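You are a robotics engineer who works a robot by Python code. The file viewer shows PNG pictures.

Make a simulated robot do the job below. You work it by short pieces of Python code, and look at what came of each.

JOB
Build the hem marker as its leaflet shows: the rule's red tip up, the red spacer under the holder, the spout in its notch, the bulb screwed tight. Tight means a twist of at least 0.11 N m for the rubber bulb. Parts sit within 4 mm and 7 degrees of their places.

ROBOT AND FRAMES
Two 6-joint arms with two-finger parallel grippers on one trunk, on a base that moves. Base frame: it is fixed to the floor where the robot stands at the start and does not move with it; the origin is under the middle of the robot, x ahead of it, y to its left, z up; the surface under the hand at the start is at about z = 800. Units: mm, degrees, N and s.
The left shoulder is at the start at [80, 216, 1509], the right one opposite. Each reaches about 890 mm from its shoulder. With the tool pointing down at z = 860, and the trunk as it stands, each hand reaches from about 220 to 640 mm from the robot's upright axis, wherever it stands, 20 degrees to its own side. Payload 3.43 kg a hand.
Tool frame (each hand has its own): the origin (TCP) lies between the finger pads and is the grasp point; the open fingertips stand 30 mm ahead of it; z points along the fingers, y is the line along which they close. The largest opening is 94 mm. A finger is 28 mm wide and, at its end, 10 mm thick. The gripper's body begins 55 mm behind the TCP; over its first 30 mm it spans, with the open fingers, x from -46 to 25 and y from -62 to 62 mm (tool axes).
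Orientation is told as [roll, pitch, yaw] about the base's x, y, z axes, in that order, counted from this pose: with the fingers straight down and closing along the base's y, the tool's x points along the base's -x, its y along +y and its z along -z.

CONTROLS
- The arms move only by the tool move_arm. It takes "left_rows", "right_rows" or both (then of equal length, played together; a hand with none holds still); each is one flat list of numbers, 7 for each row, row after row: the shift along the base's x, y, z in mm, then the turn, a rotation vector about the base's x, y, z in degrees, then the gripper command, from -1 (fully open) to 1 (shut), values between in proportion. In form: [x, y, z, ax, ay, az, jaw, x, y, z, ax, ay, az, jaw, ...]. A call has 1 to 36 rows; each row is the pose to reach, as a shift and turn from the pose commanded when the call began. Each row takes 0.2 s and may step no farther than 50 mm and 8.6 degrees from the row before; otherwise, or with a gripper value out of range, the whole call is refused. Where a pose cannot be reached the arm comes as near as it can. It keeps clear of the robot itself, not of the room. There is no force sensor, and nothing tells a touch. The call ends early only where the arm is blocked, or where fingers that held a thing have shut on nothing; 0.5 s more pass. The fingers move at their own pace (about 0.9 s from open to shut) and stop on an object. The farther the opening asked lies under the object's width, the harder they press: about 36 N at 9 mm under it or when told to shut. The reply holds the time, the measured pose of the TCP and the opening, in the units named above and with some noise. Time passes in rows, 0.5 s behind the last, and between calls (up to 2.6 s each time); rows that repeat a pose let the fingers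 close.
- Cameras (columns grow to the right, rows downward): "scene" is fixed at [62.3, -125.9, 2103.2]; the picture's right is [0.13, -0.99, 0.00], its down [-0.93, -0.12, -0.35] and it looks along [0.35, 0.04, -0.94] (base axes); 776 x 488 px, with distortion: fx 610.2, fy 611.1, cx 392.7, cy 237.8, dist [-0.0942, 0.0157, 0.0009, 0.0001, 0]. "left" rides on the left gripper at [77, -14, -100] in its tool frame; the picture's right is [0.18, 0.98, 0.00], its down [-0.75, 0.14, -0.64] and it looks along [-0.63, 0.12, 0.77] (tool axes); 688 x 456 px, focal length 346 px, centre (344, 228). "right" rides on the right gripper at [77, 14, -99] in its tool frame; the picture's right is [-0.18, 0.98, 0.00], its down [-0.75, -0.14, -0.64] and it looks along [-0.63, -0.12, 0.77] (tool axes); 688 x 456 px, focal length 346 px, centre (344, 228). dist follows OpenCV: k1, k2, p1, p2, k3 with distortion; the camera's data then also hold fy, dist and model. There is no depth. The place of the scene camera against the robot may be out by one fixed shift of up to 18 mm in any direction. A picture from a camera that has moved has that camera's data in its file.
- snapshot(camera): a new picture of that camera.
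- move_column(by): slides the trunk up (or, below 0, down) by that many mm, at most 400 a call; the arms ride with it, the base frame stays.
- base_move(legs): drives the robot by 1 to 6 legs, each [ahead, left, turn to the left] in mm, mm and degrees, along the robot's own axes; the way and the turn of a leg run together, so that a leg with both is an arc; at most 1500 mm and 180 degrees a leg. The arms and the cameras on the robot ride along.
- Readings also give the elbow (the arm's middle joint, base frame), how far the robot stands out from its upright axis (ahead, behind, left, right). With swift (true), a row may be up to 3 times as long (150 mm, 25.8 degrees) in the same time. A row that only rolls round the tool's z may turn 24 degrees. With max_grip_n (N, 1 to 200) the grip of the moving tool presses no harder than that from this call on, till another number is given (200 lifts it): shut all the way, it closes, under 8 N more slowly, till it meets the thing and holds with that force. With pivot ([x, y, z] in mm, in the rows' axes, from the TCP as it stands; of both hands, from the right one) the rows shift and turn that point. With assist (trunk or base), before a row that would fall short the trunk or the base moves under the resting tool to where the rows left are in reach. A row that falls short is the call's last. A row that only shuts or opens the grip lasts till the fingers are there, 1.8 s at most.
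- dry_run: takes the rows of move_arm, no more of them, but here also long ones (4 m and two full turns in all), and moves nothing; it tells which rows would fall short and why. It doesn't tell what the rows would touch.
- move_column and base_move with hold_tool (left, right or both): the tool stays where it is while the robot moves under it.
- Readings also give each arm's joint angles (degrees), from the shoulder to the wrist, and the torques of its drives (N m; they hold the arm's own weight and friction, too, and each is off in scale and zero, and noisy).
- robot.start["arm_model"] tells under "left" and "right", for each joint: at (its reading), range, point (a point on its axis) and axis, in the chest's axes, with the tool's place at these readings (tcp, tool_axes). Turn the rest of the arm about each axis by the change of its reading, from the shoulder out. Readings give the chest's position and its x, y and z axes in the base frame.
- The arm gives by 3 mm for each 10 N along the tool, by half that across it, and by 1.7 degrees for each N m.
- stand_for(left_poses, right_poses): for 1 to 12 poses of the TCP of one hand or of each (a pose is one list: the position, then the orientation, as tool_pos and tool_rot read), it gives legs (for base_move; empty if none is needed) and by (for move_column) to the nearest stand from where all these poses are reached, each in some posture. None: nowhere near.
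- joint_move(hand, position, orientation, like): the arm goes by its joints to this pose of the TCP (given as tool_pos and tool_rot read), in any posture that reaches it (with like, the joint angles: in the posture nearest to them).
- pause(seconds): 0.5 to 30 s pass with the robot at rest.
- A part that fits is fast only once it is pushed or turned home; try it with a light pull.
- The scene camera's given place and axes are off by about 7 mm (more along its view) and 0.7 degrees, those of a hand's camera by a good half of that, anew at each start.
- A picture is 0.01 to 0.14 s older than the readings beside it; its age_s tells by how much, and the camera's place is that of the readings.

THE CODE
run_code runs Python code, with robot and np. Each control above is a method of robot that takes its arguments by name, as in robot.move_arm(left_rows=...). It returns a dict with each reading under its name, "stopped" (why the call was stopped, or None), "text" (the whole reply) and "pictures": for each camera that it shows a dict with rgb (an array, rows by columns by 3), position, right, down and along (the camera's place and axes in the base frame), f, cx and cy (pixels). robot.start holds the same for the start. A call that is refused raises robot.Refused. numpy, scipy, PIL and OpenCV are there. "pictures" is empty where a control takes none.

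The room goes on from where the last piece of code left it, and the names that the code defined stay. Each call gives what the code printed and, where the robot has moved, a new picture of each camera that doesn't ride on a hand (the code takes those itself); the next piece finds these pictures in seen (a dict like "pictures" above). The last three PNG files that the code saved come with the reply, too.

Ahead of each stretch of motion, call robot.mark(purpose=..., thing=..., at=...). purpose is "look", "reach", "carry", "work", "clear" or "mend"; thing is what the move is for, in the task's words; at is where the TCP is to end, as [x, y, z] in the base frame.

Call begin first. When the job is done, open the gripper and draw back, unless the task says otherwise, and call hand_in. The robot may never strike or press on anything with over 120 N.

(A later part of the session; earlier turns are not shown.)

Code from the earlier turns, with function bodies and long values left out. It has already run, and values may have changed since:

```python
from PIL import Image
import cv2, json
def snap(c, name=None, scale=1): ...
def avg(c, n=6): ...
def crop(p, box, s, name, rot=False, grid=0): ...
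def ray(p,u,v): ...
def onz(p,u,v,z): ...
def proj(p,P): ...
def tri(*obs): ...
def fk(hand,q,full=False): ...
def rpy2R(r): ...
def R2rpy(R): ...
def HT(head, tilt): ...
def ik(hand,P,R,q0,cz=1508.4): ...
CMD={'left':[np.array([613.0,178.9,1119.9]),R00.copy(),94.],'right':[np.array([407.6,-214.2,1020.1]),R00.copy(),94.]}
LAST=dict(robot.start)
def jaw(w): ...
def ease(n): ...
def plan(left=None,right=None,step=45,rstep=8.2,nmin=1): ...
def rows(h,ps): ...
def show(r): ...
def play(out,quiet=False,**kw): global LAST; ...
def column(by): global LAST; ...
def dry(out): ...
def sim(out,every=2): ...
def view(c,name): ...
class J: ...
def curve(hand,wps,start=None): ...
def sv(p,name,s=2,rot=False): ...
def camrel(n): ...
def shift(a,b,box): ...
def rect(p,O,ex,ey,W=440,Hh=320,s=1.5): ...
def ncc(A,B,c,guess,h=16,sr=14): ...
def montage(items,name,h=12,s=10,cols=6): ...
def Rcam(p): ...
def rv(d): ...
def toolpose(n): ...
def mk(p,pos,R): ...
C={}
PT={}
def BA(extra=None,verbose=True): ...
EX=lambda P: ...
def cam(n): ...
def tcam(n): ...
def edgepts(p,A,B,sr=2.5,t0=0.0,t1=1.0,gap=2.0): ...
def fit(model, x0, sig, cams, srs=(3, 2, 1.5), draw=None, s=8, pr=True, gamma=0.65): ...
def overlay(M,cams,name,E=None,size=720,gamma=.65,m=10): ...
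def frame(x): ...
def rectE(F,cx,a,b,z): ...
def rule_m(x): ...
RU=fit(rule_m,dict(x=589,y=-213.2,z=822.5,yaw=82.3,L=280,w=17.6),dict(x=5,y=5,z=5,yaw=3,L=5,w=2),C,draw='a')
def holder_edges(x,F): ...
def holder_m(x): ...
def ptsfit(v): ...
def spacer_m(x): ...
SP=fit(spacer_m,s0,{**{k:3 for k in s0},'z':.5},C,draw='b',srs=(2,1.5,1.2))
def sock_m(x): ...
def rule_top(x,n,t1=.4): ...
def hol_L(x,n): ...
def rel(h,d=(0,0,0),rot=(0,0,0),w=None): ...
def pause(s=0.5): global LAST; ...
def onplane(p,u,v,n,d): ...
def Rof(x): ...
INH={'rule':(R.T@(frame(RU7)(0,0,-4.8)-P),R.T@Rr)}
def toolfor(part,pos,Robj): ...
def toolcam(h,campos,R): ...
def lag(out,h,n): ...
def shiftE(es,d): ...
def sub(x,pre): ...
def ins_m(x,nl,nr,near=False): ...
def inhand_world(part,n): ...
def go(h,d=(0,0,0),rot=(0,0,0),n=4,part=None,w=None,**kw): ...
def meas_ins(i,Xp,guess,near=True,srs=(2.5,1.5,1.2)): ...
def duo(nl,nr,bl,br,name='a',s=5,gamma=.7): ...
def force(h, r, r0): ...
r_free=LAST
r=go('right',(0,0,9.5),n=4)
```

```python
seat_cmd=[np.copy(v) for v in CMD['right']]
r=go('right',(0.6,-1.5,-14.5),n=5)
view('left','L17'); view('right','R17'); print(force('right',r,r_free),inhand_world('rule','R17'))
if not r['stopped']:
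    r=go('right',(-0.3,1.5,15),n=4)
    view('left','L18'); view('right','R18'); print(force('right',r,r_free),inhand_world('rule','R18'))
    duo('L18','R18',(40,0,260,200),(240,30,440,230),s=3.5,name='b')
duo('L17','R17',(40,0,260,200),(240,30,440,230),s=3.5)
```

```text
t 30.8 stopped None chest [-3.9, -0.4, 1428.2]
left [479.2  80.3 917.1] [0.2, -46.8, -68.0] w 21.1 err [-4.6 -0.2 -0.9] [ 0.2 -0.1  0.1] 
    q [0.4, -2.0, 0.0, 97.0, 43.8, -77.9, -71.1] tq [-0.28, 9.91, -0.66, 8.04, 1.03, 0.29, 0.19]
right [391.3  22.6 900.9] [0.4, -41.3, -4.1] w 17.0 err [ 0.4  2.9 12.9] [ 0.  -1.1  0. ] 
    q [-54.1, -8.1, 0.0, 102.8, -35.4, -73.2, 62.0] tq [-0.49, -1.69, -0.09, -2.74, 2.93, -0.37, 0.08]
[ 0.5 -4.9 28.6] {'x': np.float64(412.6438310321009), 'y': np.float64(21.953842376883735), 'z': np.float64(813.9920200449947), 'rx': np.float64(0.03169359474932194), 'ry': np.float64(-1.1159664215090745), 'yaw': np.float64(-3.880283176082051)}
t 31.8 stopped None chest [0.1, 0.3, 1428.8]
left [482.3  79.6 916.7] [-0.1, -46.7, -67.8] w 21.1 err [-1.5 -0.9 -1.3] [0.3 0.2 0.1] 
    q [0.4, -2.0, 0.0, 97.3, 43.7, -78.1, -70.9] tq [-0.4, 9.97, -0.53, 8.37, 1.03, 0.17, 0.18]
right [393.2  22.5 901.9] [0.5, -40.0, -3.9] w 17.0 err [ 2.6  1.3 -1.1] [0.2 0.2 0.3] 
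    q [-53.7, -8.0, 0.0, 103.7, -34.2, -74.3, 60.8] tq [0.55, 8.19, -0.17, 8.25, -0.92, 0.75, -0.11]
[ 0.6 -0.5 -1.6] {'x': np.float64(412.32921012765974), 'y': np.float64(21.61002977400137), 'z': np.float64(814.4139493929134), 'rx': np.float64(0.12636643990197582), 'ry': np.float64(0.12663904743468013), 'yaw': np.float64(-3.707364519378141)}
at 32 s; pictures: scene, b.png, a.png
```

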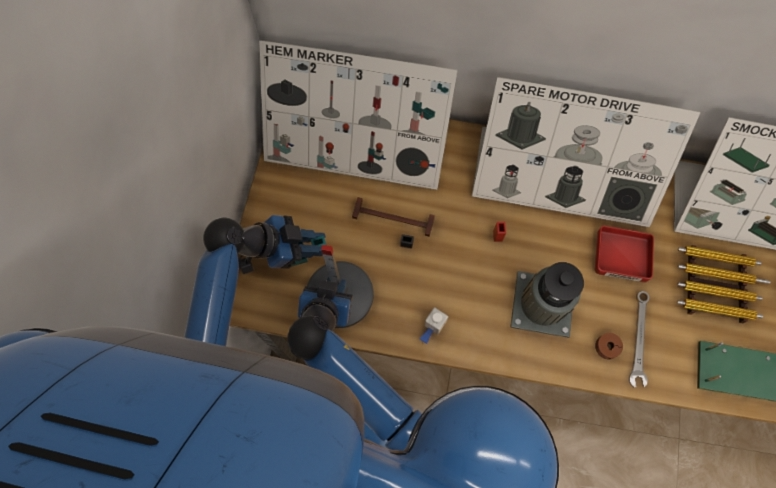

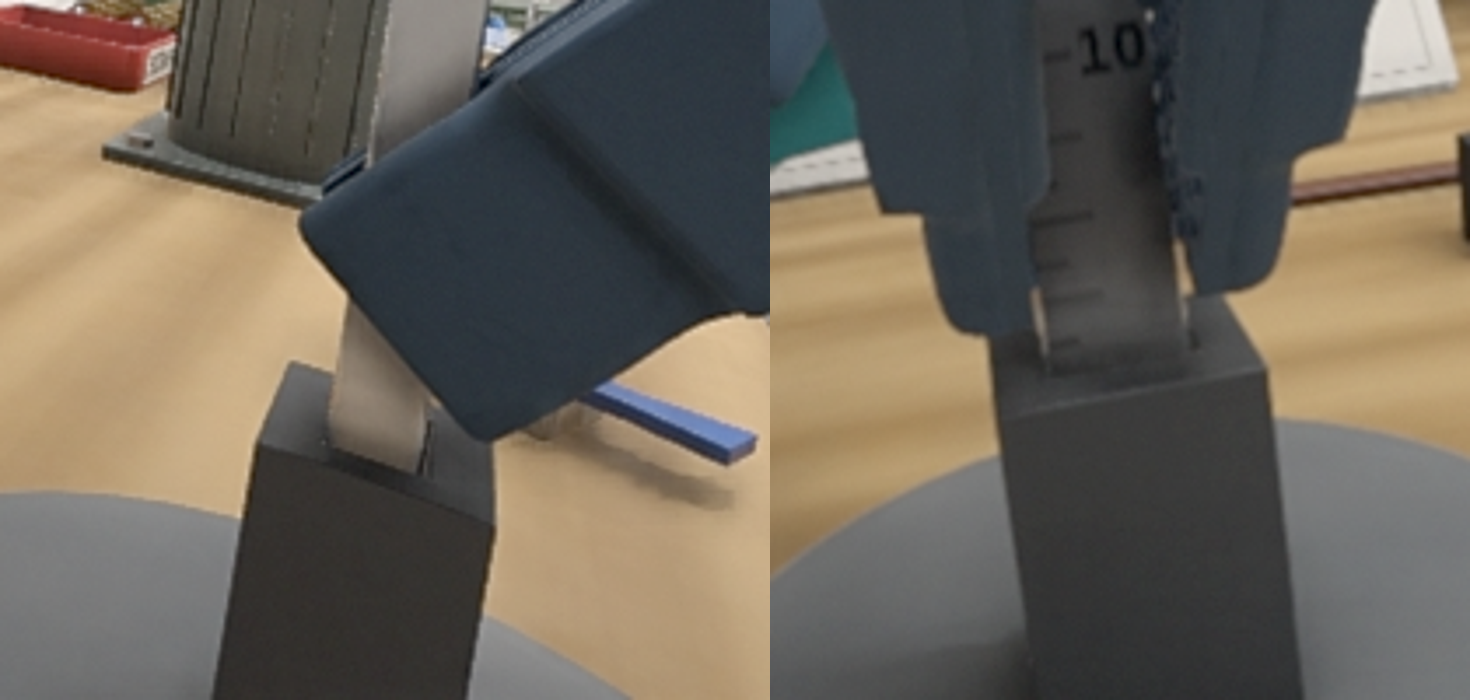

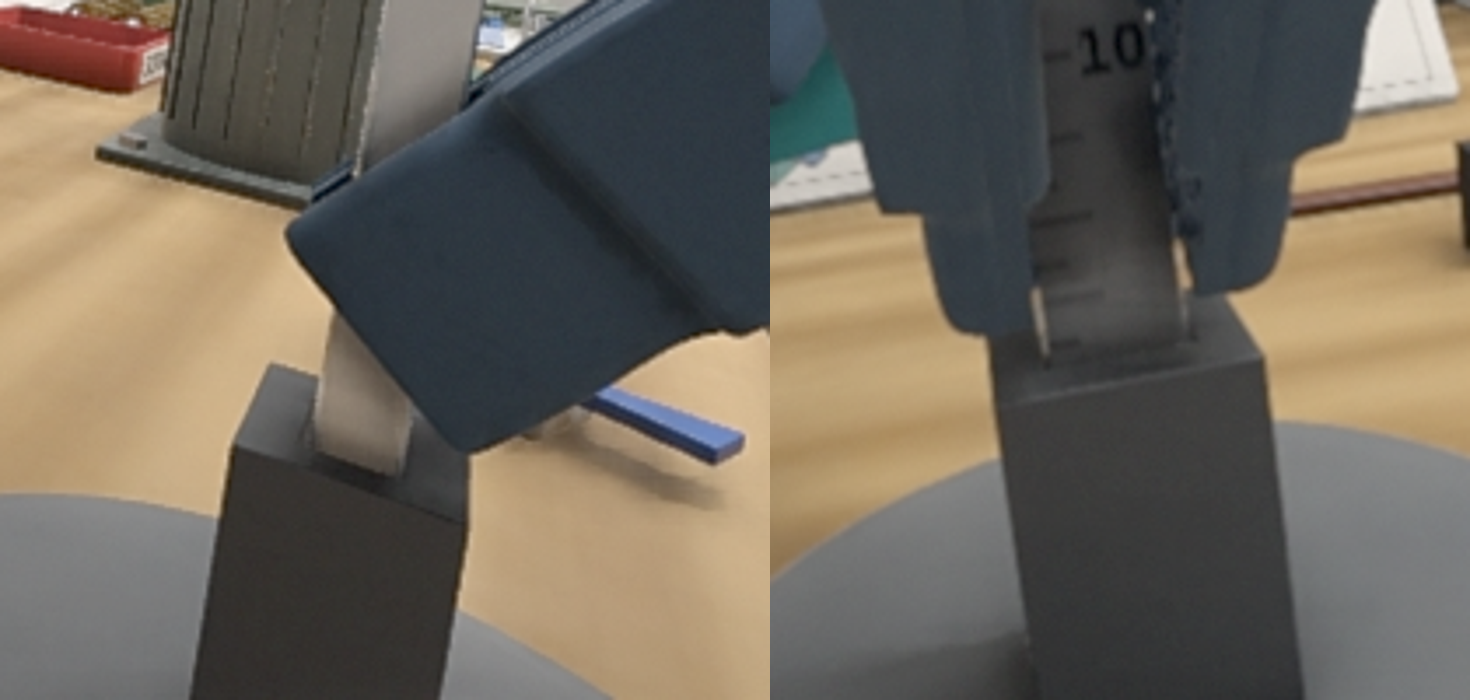

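```python
r=go('right',(0,0,3),n=2)
view('left','L19'); view('right','R19'); print(force('right',r,r_free),inhand_world('rule','R19'))
duo('L19','R19',(40,0,260,200),(240,30,440,230),s=3.5)
```

```text
t 32.4 stopped None chest [-0.1, 0.2, 1429.2]
left [482.1  79.4 916.9] [-0.1, -46.7, -67.8] w 21.1 err [-1.7 -1.1 -1.1] [0.3 0.2 0.1] 
    q [0.4, -2.0, 0.0, 97.2, 43.8, -78.0, -71.0] tq [-0.45, 9.94, -0.38, 7.81, 1.09, 0.29, 0.15]
right [393.   22.6 906.1] [0.3, -40.1, -4.2] w 17.0 err [2.4 1.4 0.1] [ 0.   0.1 -0.1] 
    q [-53.7, -8.1, 0.0, 104.5, -34.2, -74.8, 60.5] tq [-0.61, 7.13, -0.38, 7.28, -0.81, 0.59, -0.04]
[ 1.  -0.2 -0.1] {'x': np.float64(412.6454018657853), 'y': np.float64(21.484363507882534), 'z': np.float64(819.5462298028693), 'rx': np.float64(0.0888598573602445), 'ry': np.float64(0.03733936223957085), 'yaw': np.float64(-3.8932270494059775)}
at 32 s; pictures: scene, a.png
```

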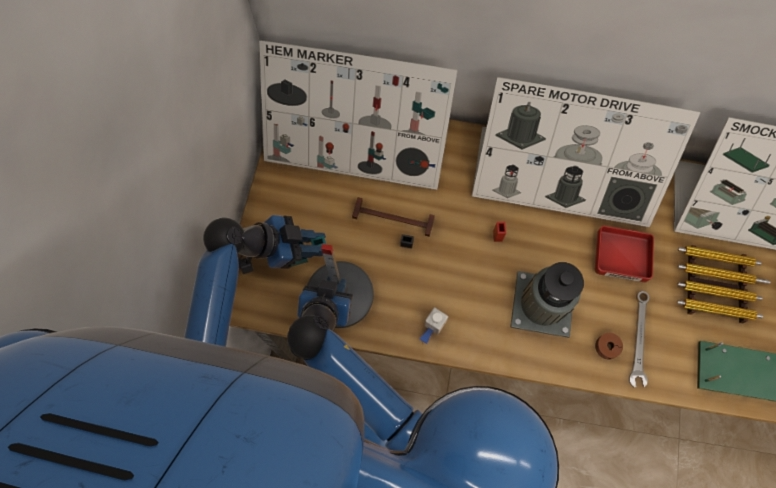

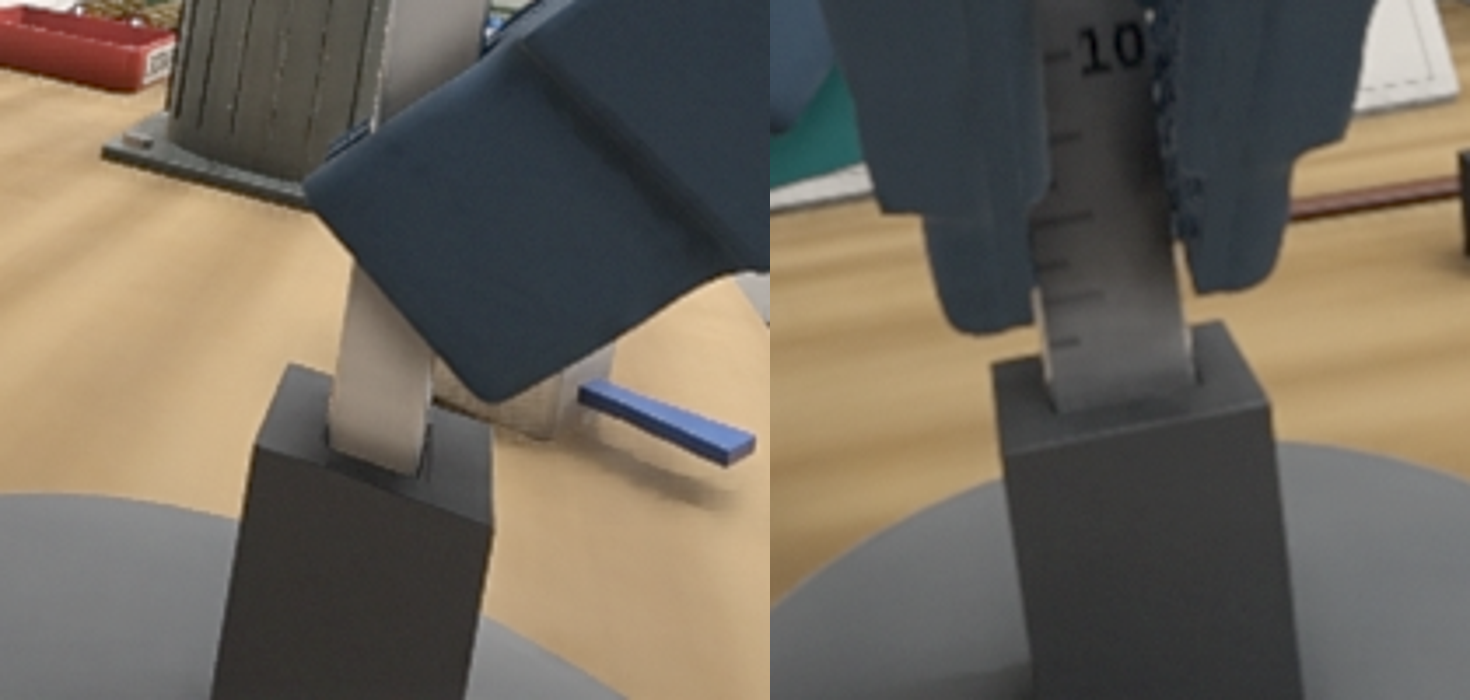

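```python
LP=np.array([PT[k] for k in PT if k.startswith('lfL')]); c0=LP.mean(0); nn=np.linalg.svd(LP-c0)[2][2]
ex=PT['lfBL']-PT['lfBR']; ex[2]=0; ex/=np.linalg.norm(ex); ey=np.cross(nn,ex); ey*=np.sign(ey[2]); ey/=np.linalg.norm(ey); O=PT['lfBR']-nn*((PT['lfBR']-c0)@nn)
def rect2(p,x0,x1,y0,y1,s=8):
    u,v=np.meshgrid(np.arange(int((x1-x0)*s)),np.arange(int((y1-y0)*s)))
    X=O+(x1-u.reshape(-1,1)/s)*ex+(y1-v.reshape(-1,1)/s)*ey
    uv=proj(p,X).reshape(*u.shape,2).astype(np.float32)
    return (255*(cv2.remap(p['rgb'],uv[...,0],uv[...,1],cv2.INTER_CUBIC)/255.)**.7).astype(np.uint8)
Image.fromarray(np.hstack([rect2(cam(n),120,200,5,135) for n in ('L9','L4')])).save('a.png')
Image.fromarray(np.hstack([rect2(cam('L3'),215,410,5,135,7)])).save('b.png')
```

```text
at 32 s; pictures: a.png, b.png
```

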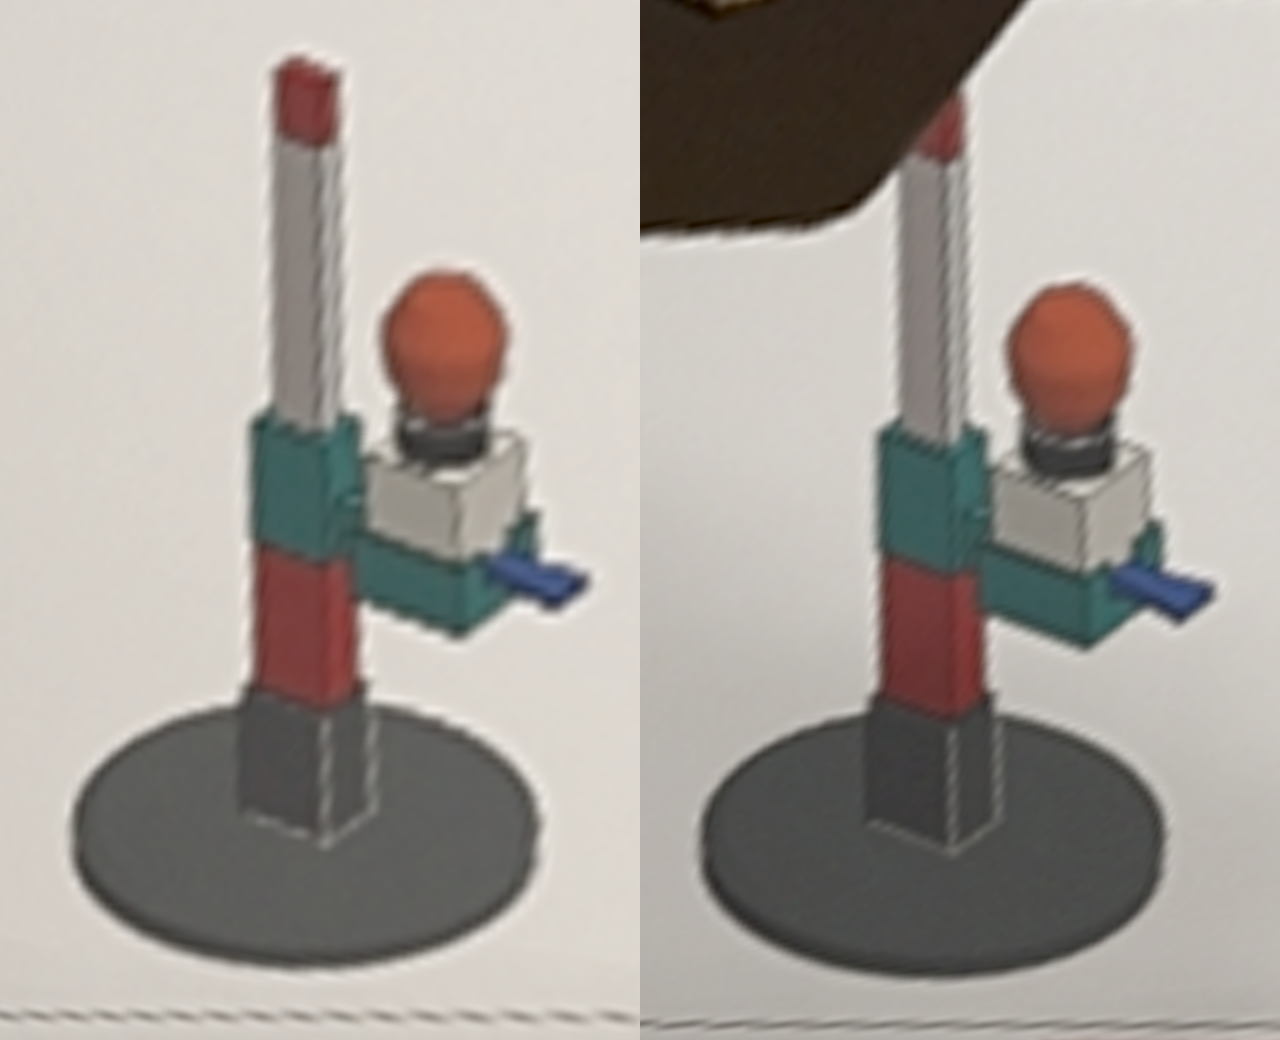

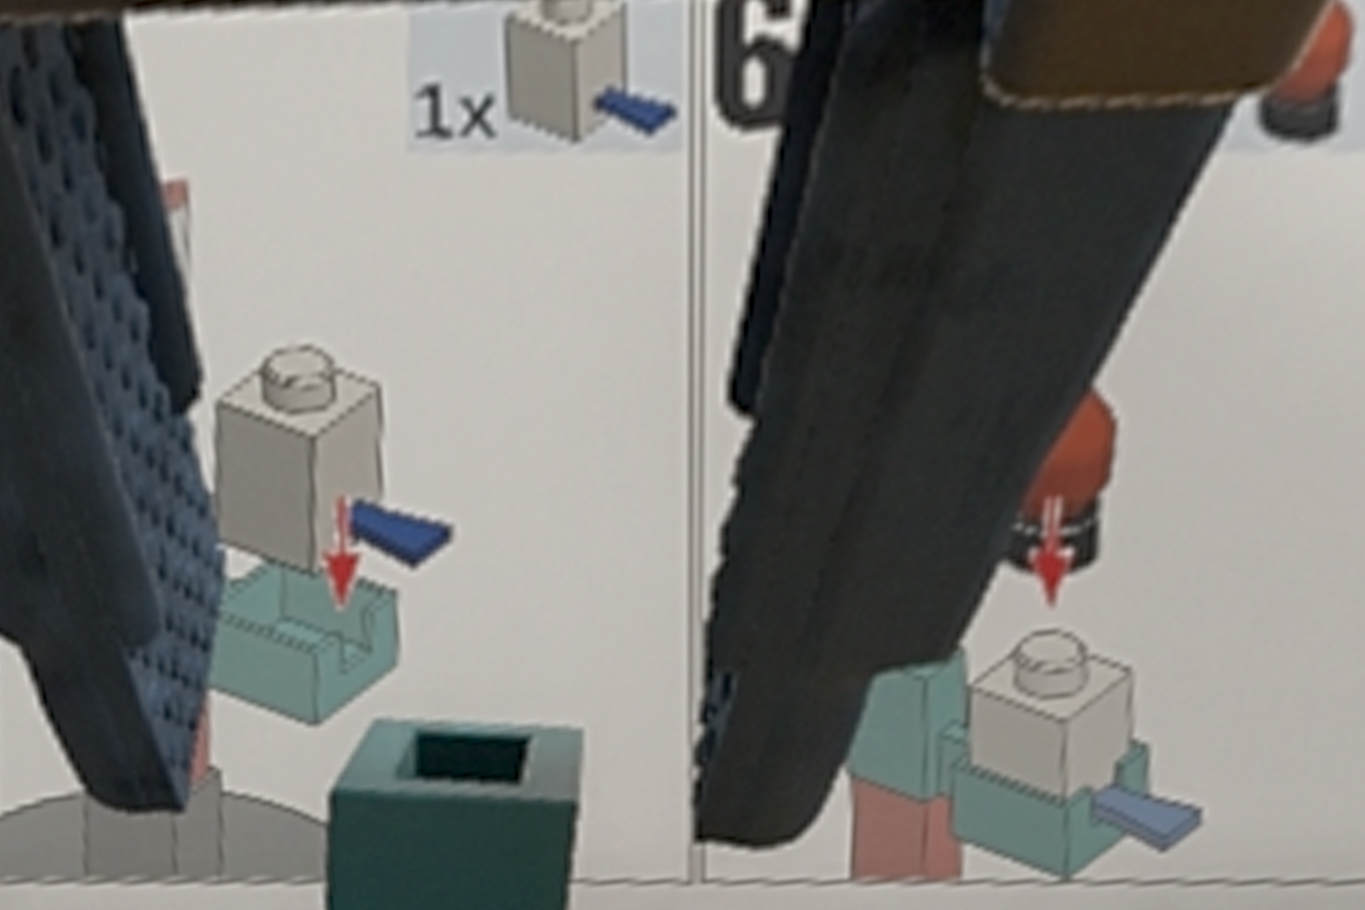

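```python
LV=['L9','L3','L19','L0']
def leaf_m(x):
    az,el=np.radians([x['az'],x['el']]); rx=np.array([np.cos(az),np.sin(az),0]); up=np.array([-np.sin(az)*np.sin(el),np.cos(az)*np.sin(el),np.cos(el)])
    F=lambda *p:np.array(p,float); E=[]
    r_=rectE(F,0,17.8,9.9,x['top']); E+=[r_[2],r_[3]]
    r_=rectE(F,0,17.8,9.9,x['red']); E+=[r_[0],r_[1]]
    s_=rectE(F,0,32.4,24.5,-x['sh']); E+=s_[:2]
    s_=rectE(F,0,26.8,18.7,0); E+=s_[:2]
    s_=rectE(F,0,28.8,20.8,x['sp']); E+=s_[:2]
    s_=rectE(F,0,17.8,9.9,x['sp']+x['hh']); E+=s_[:2]
    s_=rectE(F,x['d'],43.3,43.3,x['sp']); E+=s_[:2]
    s_=rectE(F,x['d'],x['j'],x['j'],x['sp']+x['ch']); E+=s_[:1]
    E+=[(F(-13.4,-9.35,5),F(-13.4,-9.35,45)),(F(13.4,9.35,3),F(13.4,9.35,28)),(F(-14.4,-10.4,56),F(-14.4,-10.4,95)),(F(-8.9,-5,105),F(-8.9,-5,225))]
    Cc=lambda a,z:F(x['R']*np.cos(az+np.radians(a)),x['R']*np.sin(az+np.radians(a)),z)
    for a in (0,20,40,120,140,160): E.append((Cc(a,-x['sh'])*[1.01,1.01,1],Cc(a+20,-x['sh'])*[1.01,1.01,1]))
    for a in range(180,360,20): E.append((Cc(a,-x['sh']-x['th'])*[1.01,1.01,1],Cc(a+20,-x['sh']-x['th'])*[1.01,1.01,1]))
    out={}
    for n in LV:
        W=lambda p:O+(x['u'+n]-x['s']*(p@rx))*ex+(x['v'+n]+x['s']*(p@up))*ey
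        out[n]=[(W(a),W(b)) for a,b in E]
    return out
l0=dict(az=35,el=30,s=3.14/8,top=228,red=204,sh=47,sp=53.6,hh=44.3,d=53.5,j=36.5,ch=25.4,R=74,th=14)
for n in LV: l0['u'+n]=200-307/8; l0['v'+n]=135-684/8
for n in ('L3','L0'): l0['u'+n]=200-297/8; l0['v'+n]=135-696/8
cs={n:cam(n) for n in LV}
l1=fit(leaf_m,l0,{k:3 for k in l0 if k[0] in 'uv'},cs,srs=(3,2))
sg={k:3 for k in l0}; sg.update(s=.03,top=10,red=10,sh=.3,sp=.4,hh=.4)
l2=fit(leaf_m,l1,sg,cs,srs=(2,1.5,1.2),draw='a'); print(l2['s'])
print('red tip length',(PT['rule_tn']-onz(C['L0'],205.8,16.3,822.8))@(frame(RU)(1,0,0)-frame(RU)(0,0,0)))
print('disc radius',[np.linalg.norm((onz(C['R0'],*q,814)-[411.5,20.6,814])) for q in [(602,97.3),(570,89.5),(640,89.5),(680,69)]])
```

```text
uL9=161.94±0.07 vL9=49.12±0.06 uL3=162.06±0.06 vL3=50.10±0.05 uL19=160.64±0.07 vL19=48.70±0.07 uL0=163.05±0.10 vL0=48.32±0.08 | rms 1.28
az=37.58±0.64 el=28.30±0.28 s=0.40±0.00 top=217.22±2.25 red=192.84±1.98 sh=44.36±0.62 sp=49.77±0.68 hh=43.79±0.65 d=55.75±0.90 j=36.54±2.85 ch=25.28±1.04 R=71.15±0.68 th=18.99±0.50 uL9=161.87±0.07 vL9=49.75±0.13 uL3=162.00±0.06 vL3=50.78±0.12 uL19=160.60±0.07 vL19=49.31±0.13 uL0=162.99±0.10 vL0=48.99±0.13 | rms 0.97
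0.40088007430890704
red tip length 22.697306139156836
disc radius [np.float64(73.1629556652051), np.float64(75.24296648616685), np.float64(70.97529964881672), np.float64(70.0131111453891)]
at 32 s; pictures: a.png
```

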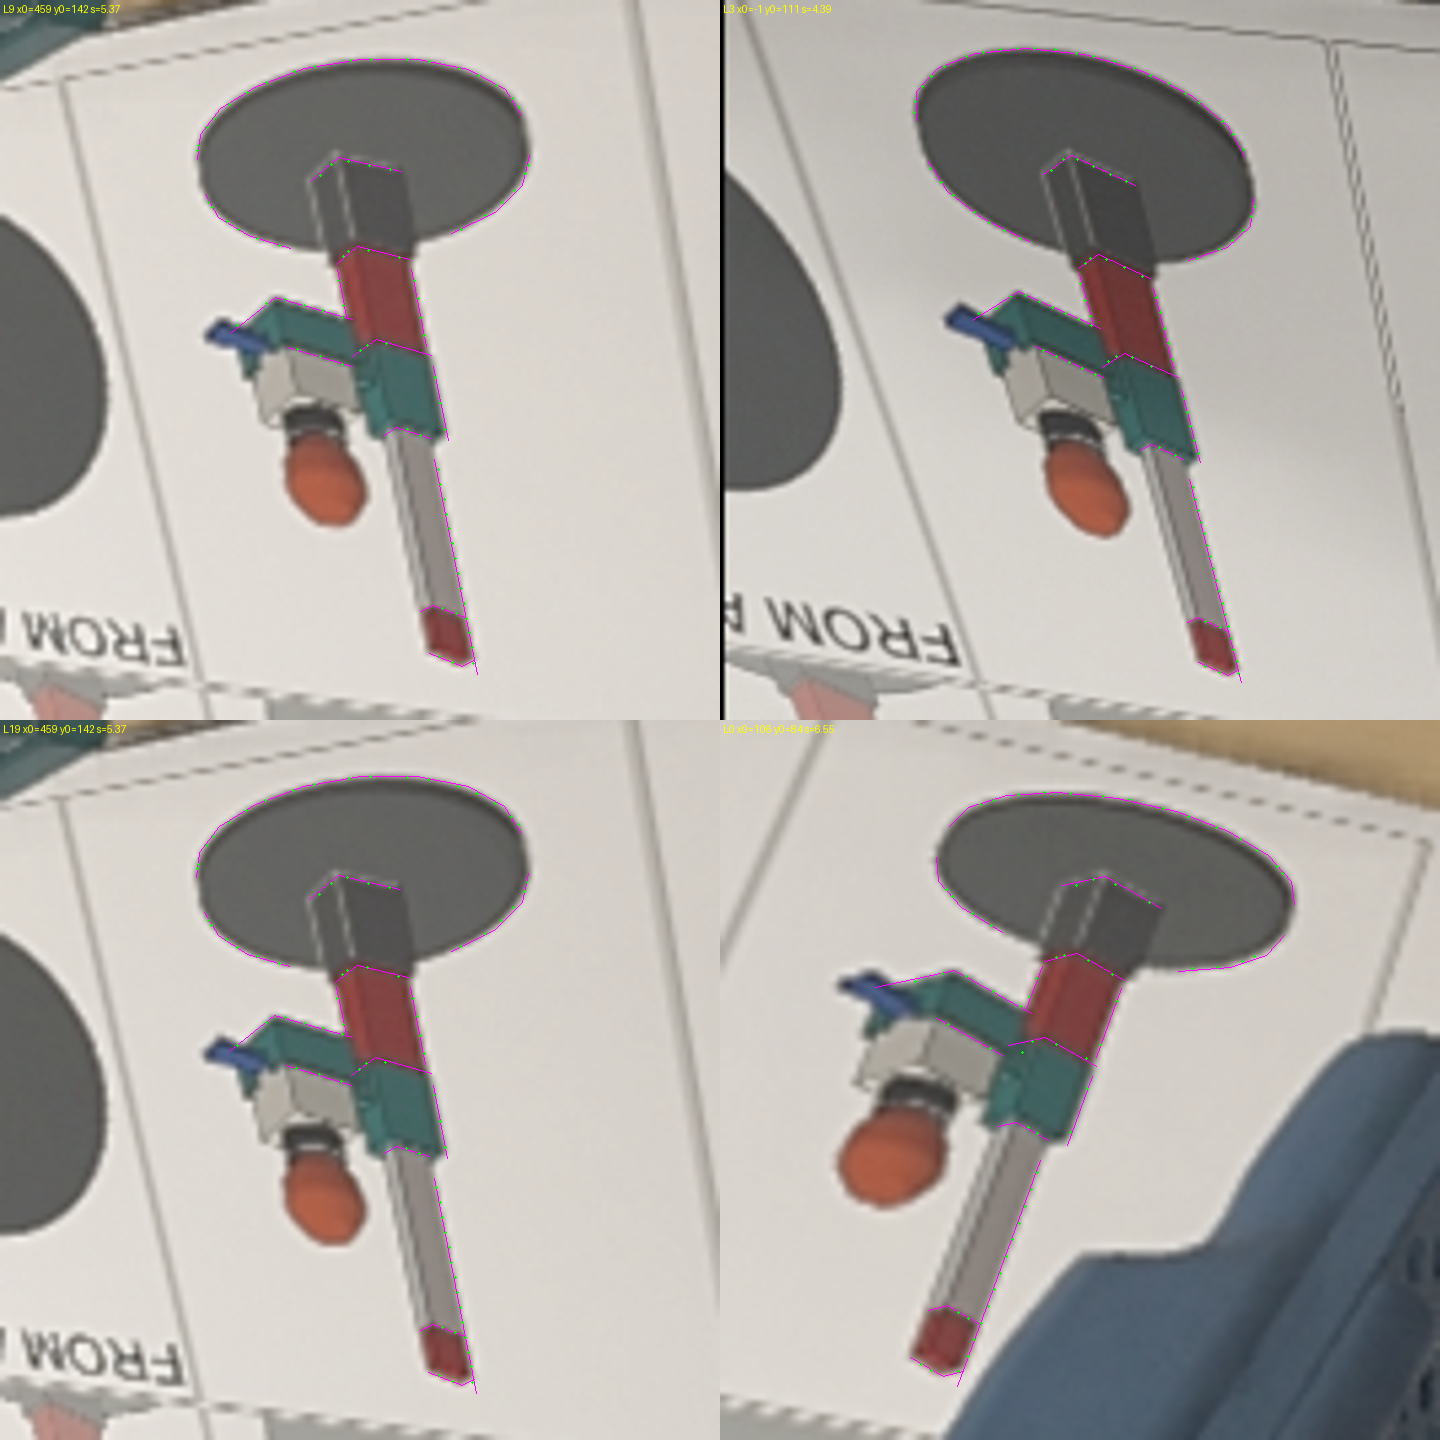

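```python
robot.mark(purpose='work',thing='rule into the base',at=[392,22,901])
r=play({'right':[rel('right',(0,0,-3.5)),rel('right',(0,0,-6.2))]},quiet=True); print(force('right',r,r_free),r['right_tool_pos'])
robot.mark(purpose='clear',thing='rule',at=[358,23,922])
r=play({'right':[rel('right',w=52),rel('right',(-8,0.5,5),w=52),rel('right',(-20,1.3,13),w=52),rel('right',(-33,2,22),w=52)]})
view('left','L20'); view('right','R20'); view('scene','S20')
Rs_=HT(SP['yaw']-90,45); hd=np.array([np.cos(np.radians(SP['yaw']-90)),np.sin(np.radians(SP['yaw']-90)),0])
Ps=np.array([SP['x'],SP['y'],856.6])-14*hd; offR=np.array([2.,1,0.3])
out=plan(left=[rel('left',(0,0,122))],right=[([372,-60,948],HT(-18,41),52),([505,-180,945],HT(-58,44),52),(Ps-offR-48*Rs_[:,2],Rs_,52)],step=40); sim(out,4); dry(out)
robot.mark(purpose='reach',thing='red spacer',at=[float(v) for v in Ps.round()])
r=play(out)
sv(view('left','L21'),'a',1.5); sv(view('right','R21'),'b',1.5); view('scene','S21');
```

```text
[-0.  -0.3  1.5] [393.6, 23.3, 900.7]
t 34.8 stopped None chest [0.4, -0.6, 1428.6]
left [480.9  80.  916.8] [0.0, -46.7, -67.8] w 21.1 err [-2.9 -0.5 -1.2] [0.3 0.1 0.2] 
    q [0.4, -2.0, 0.0, 97.2, 43.8, -78.0, -71.0] tq [-0.5, 9.71, -0.62, 8.32, 0.99, 0.3, 0.2]
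right [359.8  26.3 922.2] [0.5, -40.1, -4.1] w 52.2 err [2.2 3.1 0.4] [0.2 0.1 0.1] 
    q [-59.4, -10.4, 0.0, 109.6, -35.6, -80.4, 63.6] tq [0.22, 6.57, -0.06, 7.07, -0.65, 0.25, -0.1]
left 0 [483.8  80.5 921.7] [  0.7  -1.5   0.   97.5  44.  -78.8 -70.8] 0.0
left 4 [483.8  80.5 962.9] [  0.7  -1.2   0.  104.5  43.2 -84.2 -65.7] 0.0
left 8 [ 483.8   80.5 1005.7] [  0.7   0.    0.  110.9  43.  -89.8 -60.4] 0.0
left 12 [ 483.8   80.5 1040. ] [  0.7   1.7   0.  115.5  43.1 -94.3 -56.2] 0.0
right 0 [358.5   8.6 927.3] [-58.5 -12.1   0.  111.8 -36.1 -81.6  64.2] 0.0
right 4 [ 406.4 -106.3  947.7] [-41.1 -12.1   0.  114.7 -39.9 -88.5  68.8] 0.0
right 8 [ 511.3 -186.5  944.2] [-23.1   5.5   0.   94.7 -43.7 -92.5  77.9] 0.0
right 12 [ 583.  -270.6  890.2] [-10.4  24.    0.   58.5 -45.  -86.8  97.3] 0.0
every row is in reach
t 37.9 stopped None chest [0.7, -0.3, 1428.6]
left [ 483.4   78.7 1038. ] [-0.1, -46.7, -67.8] w 21.1 err [-0.4 -1.8 -2. ] [0.3 0.2 0.1] 
    q [0.3, 1.4, 0.0, 115.6, 42.6, -93.9, -56.0] tq [-0.33, 10.34, -0.41, 7.59, 0.95, 0.65, 0.13]
right [ 583.9 -267.7  891.5] [-0.2, -45.2, -82.4] w 52.2 err [0.9 2.9 1.3] [-0.2  0.1 -0.1] 
    q [-10.6, 24.4, 0.0, 58.0, -45.1, -86.9, 97.5] tq [-0.46, 16.48, -0.24, 6.26, -0.7, -0.05, -0.12]
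at 38 s; pictures: scene, a.png, b.png
```

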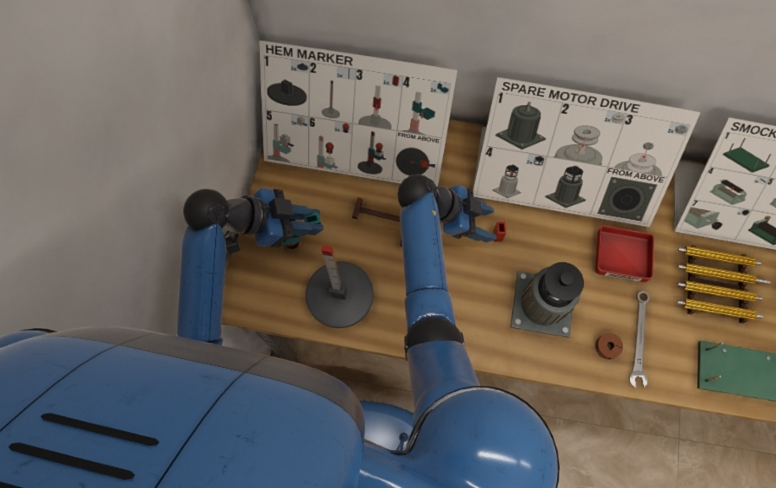

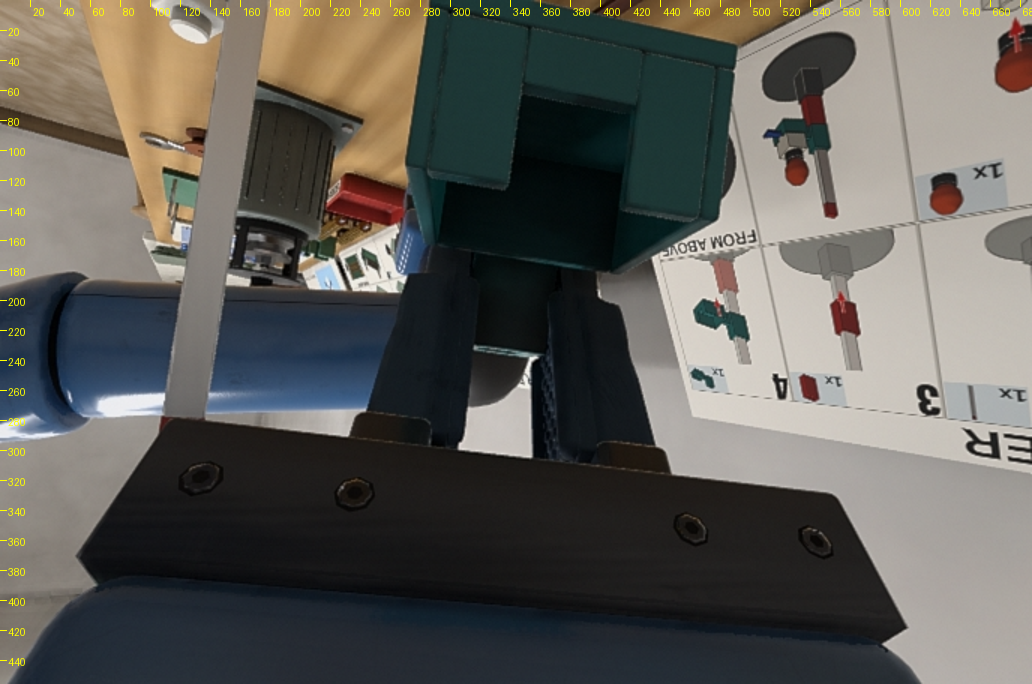

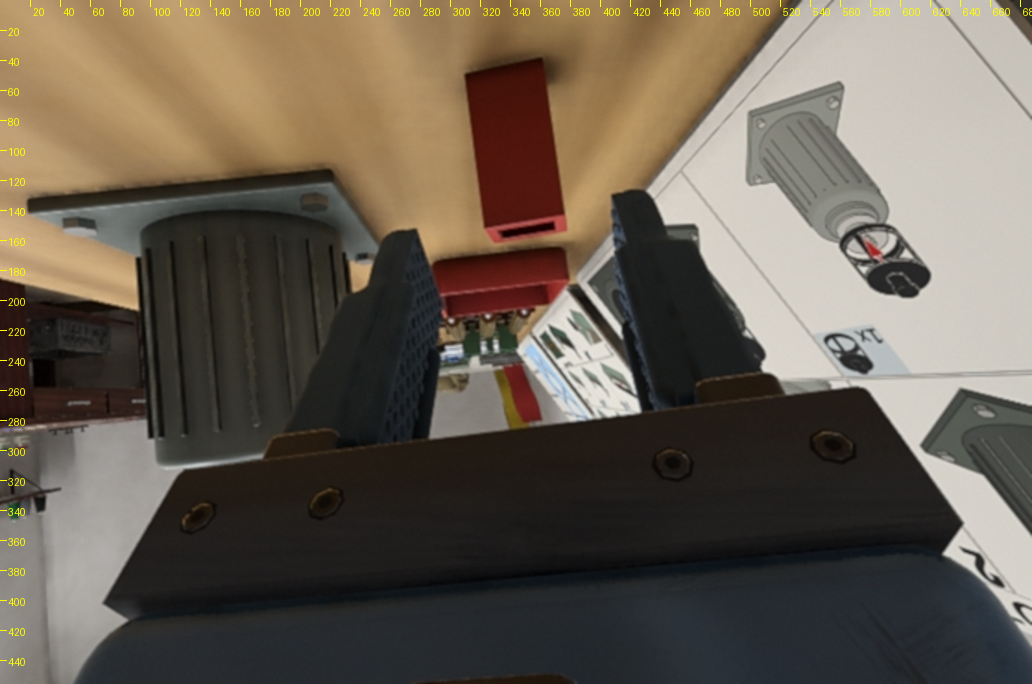

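```python
def sp_R(x,n):
    F=frame(x); top=rectE(F,0,x['a'],x['b'],x['h']); hole=rectE(F,0,x['ha'],x['hb'],x['h']); bot=rectE(F,0,x['a'],x['b'],0)
    return {n:top+hole+[bot[2]]+[(bot[i][0],top[i][0]) for i in (2,3)]}
SP2=fit(lambda x:sp_R(x,'R21'),SP,dict(x=2,y=.7,z=1,yaw=2,a=.3,b=.3,h=.5,ha=1,hb=1),{'R21':cam('R21')},srs=(4,2,1.3),draw='a')
assert abs(SP2['x']-SP['x'])<3 and abs(SP2['yaw']-SP['yaw'])<3
yw=(SP2['yaw']+SP['yaw'])/2-90; Rs_=HT(yw,45); hd=np.array([np.cos(np.radians(yw)),np.sin(np.radians(yw)),0])
Ps=np.array([SP2['x'],SP2['y'],SP2['z']+SP2['h']+3])-15*hd; offR=toolpose('R21')[0]-CMD['right'][0]; print(offR)
out=plan(right=[(Ps-offR,Rs_,42)],nmin=6); out['right']+=[(Ps-offR,Rs_,0)]
r=play(out)
sv(view('right','R22'),'b',2)
```

```text
x=592.29±0.08 y=-316.76±0.85 z=799.67±0.53 yaw=7.66±0.51 a=27.09±0.15 b=15.33±0.36 h=54.50±0.29 ha=19.49±0.29 hb=15.00±0.34 | rms 1.09
[2.  3.2 0.9]
t 40.3 stopped None chest [2.0, -0.4, 1427.8]
left [ 483.8   78.7 1038. ] [-0.1, -46.7, -67.8] w 21.1 err [-0.  -1.8 -2. ] [0.3 0.2 0.1] 
    q [0.3, 1.4, 0.0, 115.6, 42.6, -93.9, -55.9] tq [-0.44, 10.47, -0.4, 7.56, 0.96, 0.57, 0.15]
right [ 592.1 -303.   856.8] [-0.1, -45.3, -82.6] w 27.1 err [3.8 2.1 0.5] [-0.3  0.  -0.3] 
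    q [-6.5, 27.5, 0.0, 46.5, -46.4, -78.1, 100.9] tq [-0.04, 18.26, -0.22, 6.36, -0.99, -0.18, -0.05]
at 40 s; pictures: scene, a.png, b.png
```

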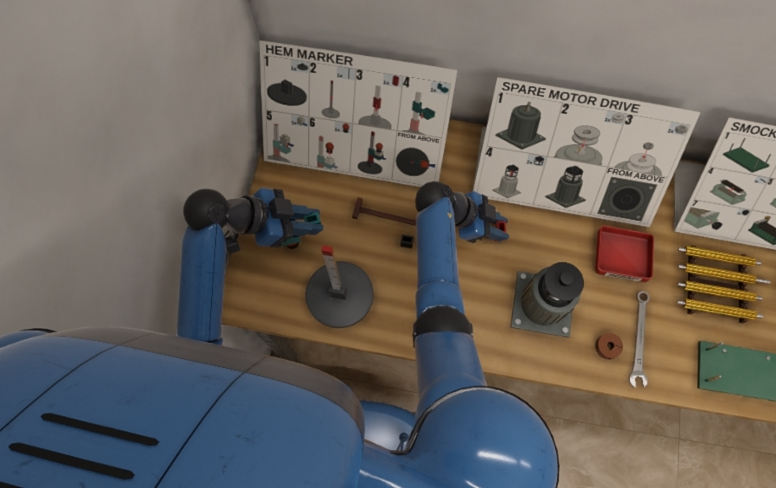

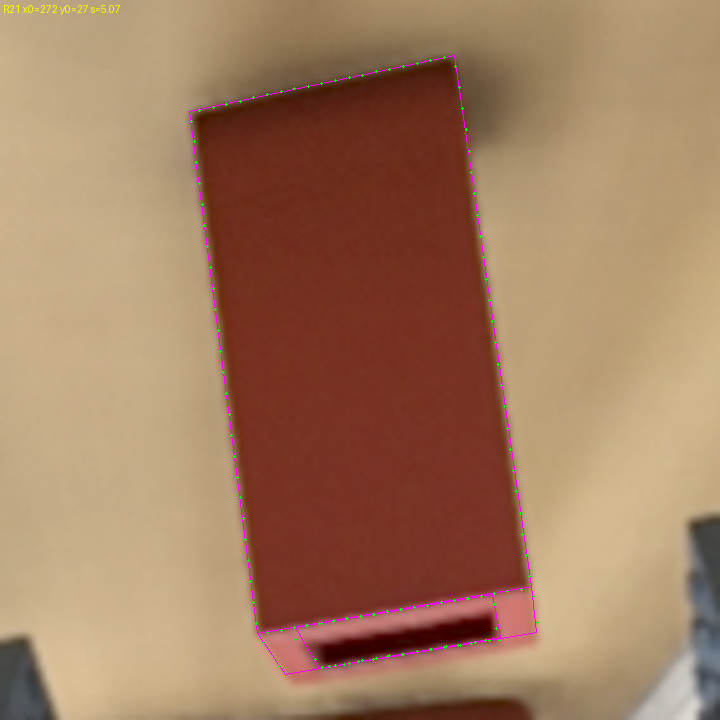

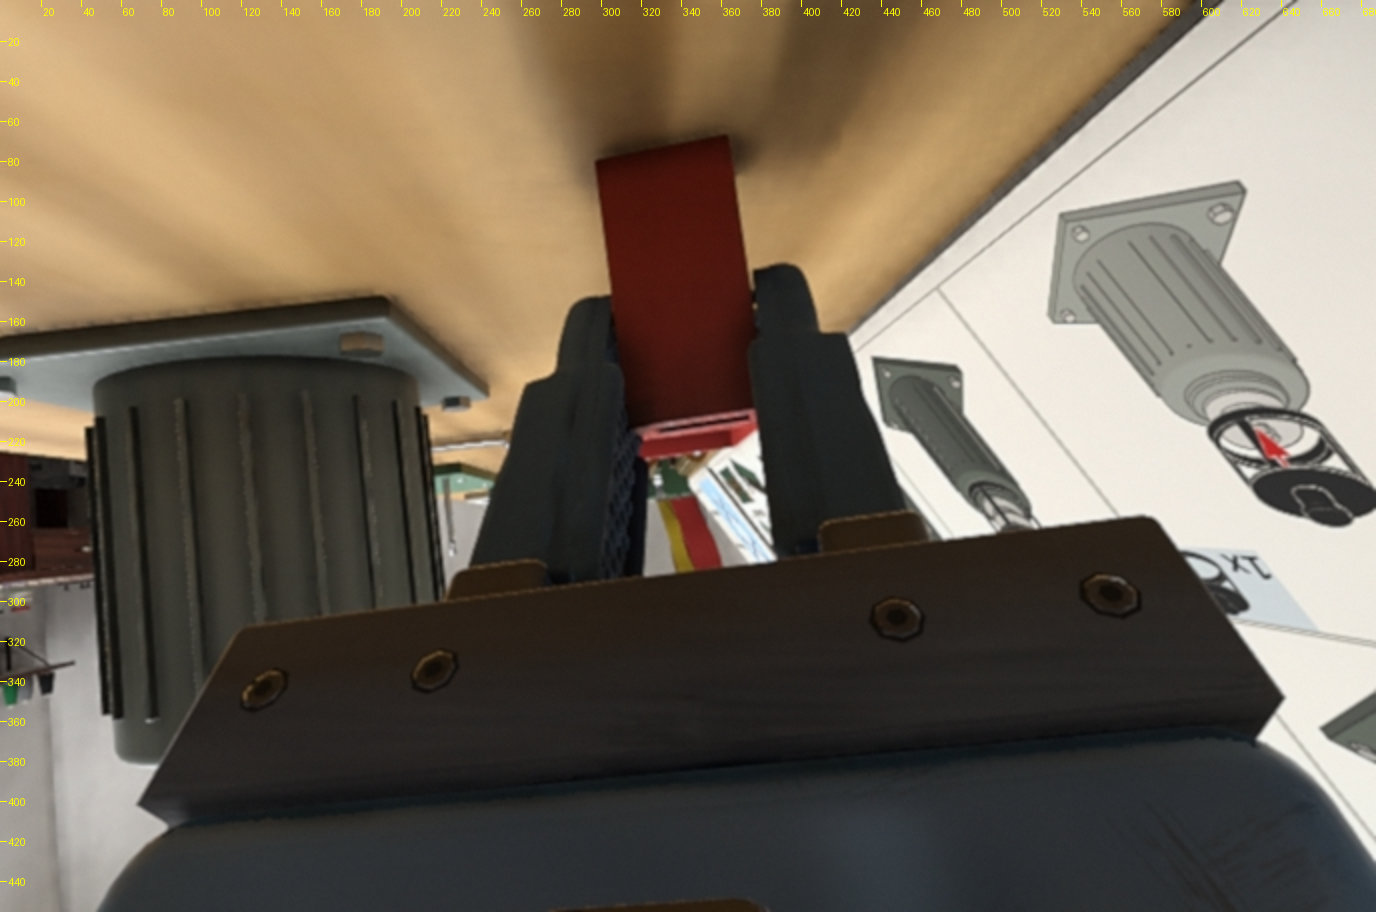

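```python
def sp_R2(x,n):
    F=frame(x); top=rectE(F,0,x['a'],x['b'],x['h']); bot=rectE(F,0,x['a'],x['b'],0)
    return {n:[(*top[2],.15,.85),bot[2]]+[(bot[i][0],top[i][0],0,.48) for i in (2,3)]}
SP3=fit(lambda x:sp_R2(x,'R22'),dict(SP,x=593.5,y=-317.7,a=27,b=18.9,h=54),dict(x=2,y=.7,z=1,yaw=.5,a=.2,h=.5),{'R22':cam('R22')},srs=(4,2,1.3))
P,R=toolpose('R22'); INH['spacer']=(R.T@(frame(SP3)(0,0,0)-P),R.T@Rof(SP3)@rv([0,0,-90])); print(INH['spacer'][0])
Pt,Rt=toolfor('spacer',[412,21.5,1093.5+14],rv([0,0,-3.8])); print(Pt,R2rpy(Rt))
robot.mark(purpose='carry',thing='red spacer',at=[float(v) for v in Pt.round()])
r=column(78)
offR=np.array([2.,1,0.3])
out=plan(right=[([525,-225,1065],HT(-50,45),0),([420,-55,1168],HT(-14,45),0),(Pt-offR,Rt,0)],step=40); sim(out,3); dry(out)
print([ (p+R@INH['spacer'][0]).round().tolist() for p,R,w in out['right']])
```

```text
x=593.60±0.07 y=-317.87±0.57 z=800.34±0.31 yaw=7.52±0.42 a=26.91±0.13 h=54.13±0.24 | rms 0.15
[29.3 -0.1 49.8]
[ 397.3   22.6 1163.3] [  0.  -45.3  -3.9]
t 41.8 stopped None chest [0.3, 0.5, 1507.1]
left [ 482.6   78.2 1115.8] [-0.1, -46.6, -67.8] w 21.1 err [-1.2 -2.3 -2.2] [0.3 0.2 0.1] 
    q [0.2, 1.4, 0.0, 115.7, 42.6, -94.0, -55.8] tq [-0.44, 10.9, -0.39, 7.81, 0.91, 0.47, 0.22]
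right [ 591.4 -303.3  934.8] [0.0, -45.3, -82.6] w 27.1 err [3.1 1.8 0.5] [-0.3 -0.  -0.2] 
    q [-6.5, 27.2, 0.0, 47.1, -46.4, -78.3, 100.6] tq [-0.03, 17.25, -0.24, 6.5, -0.87, -0.26, -0.08]
right 0 [ 584.5 -301.2  944.8] [ -6.9  23.6   0.   54.8 -45.9 -79.7  96.2] 0.0
right 3 [ 550.  -259.1 1023.7] [-11.9   8.5   0.   90.7 -42.9 -85.2  71.9] 0.0
right 6 [ 506.  -198.7 1091. ] [-20.   -0.5   0.  113.8 -39.1 -89.1  55. ] 0.0
right 9 [ 451.2 -116.2 1151.8] [-34.1  -4.4   0.  129.7 -37.9 -96.8  45.1] 0.0
right 12 [ 407.7  -21.3 1167.5] [-49.9  -3.6   0.  132.2 -38.1 -99.   42.9] 0.0
right 14 [ 395.3   21.6 1163. ] [-55.6  -1.9   0.  129.3 -38.2 -98.1  43.8] 0.0
every row is in reach
[[587.0, -315.0, 889.0], [579.0, -304.0, 914.0], [568.0, -289.0, 942.0], [557.0, -272.0, 968.0], [545.0, -253.0, 992.0], [532.0, -232.0, 1013.0], [516.0, -209.0, 1035.0], [500.0, -182.0, 1058.0], [482.0, -153.0, 1078.0], [464.0, -123.0, 1096.0], [448.0, -91.0, 1108.0], [434.0, -58.0, 1112.0], [422.0, -24.0, 1112.0], [413.0, 7.0, 1109.0], [410.0, 20.0, 1107.0]]
at 42 s; pictures: scene
```

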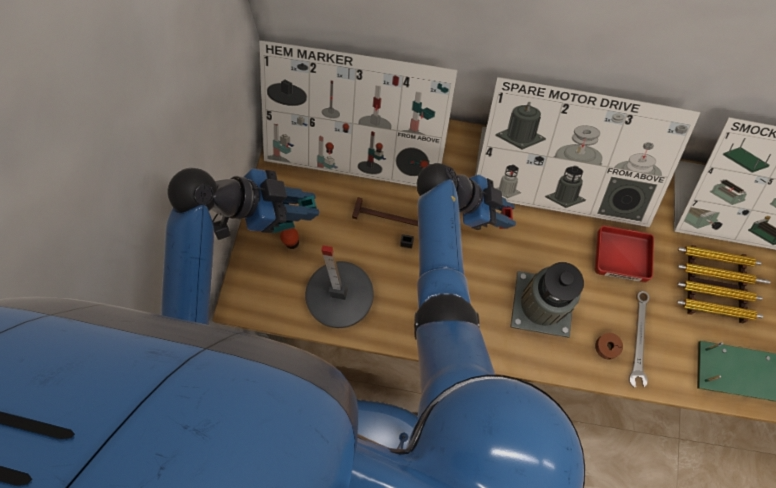

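```python
r=play(out)
sv(view('left','L23'),'a',2); sv(view('right','R23'),'b',2); view('scene','S23');
```

```text
t 45.8 stopped None chest [0.4, 0.8, 1507.1]
left [ 483.1   80.3 1117.4] [-0.1, -46.7, -67.8] w 21.1 err [-0.7 -0.2 -0.6] [0.3 0.2 0.1] 
    q [0.3, 1.5, 0.0, 115.7, 42.7, -94.1, -55.8] tq [-0.4, 10.67, -0.33, 7.69, 0.91, 0.54, 0.16]
right [ 397.1   22.1 1163.8] [-0.4, -45.2, -3.9] w 27.1 err [1.8 0.5 0.8] [-0.3  0.1 -0.3] 
    q [-55.5, -1.3, 0.0, 129.1, -38.5, -98.7, 43.4] tq [-0.31, 8.55, -0.21, 6.35, -0.68, 0.78, -0.04]
at 46 s; pictures: scene, a.png, b.png
```

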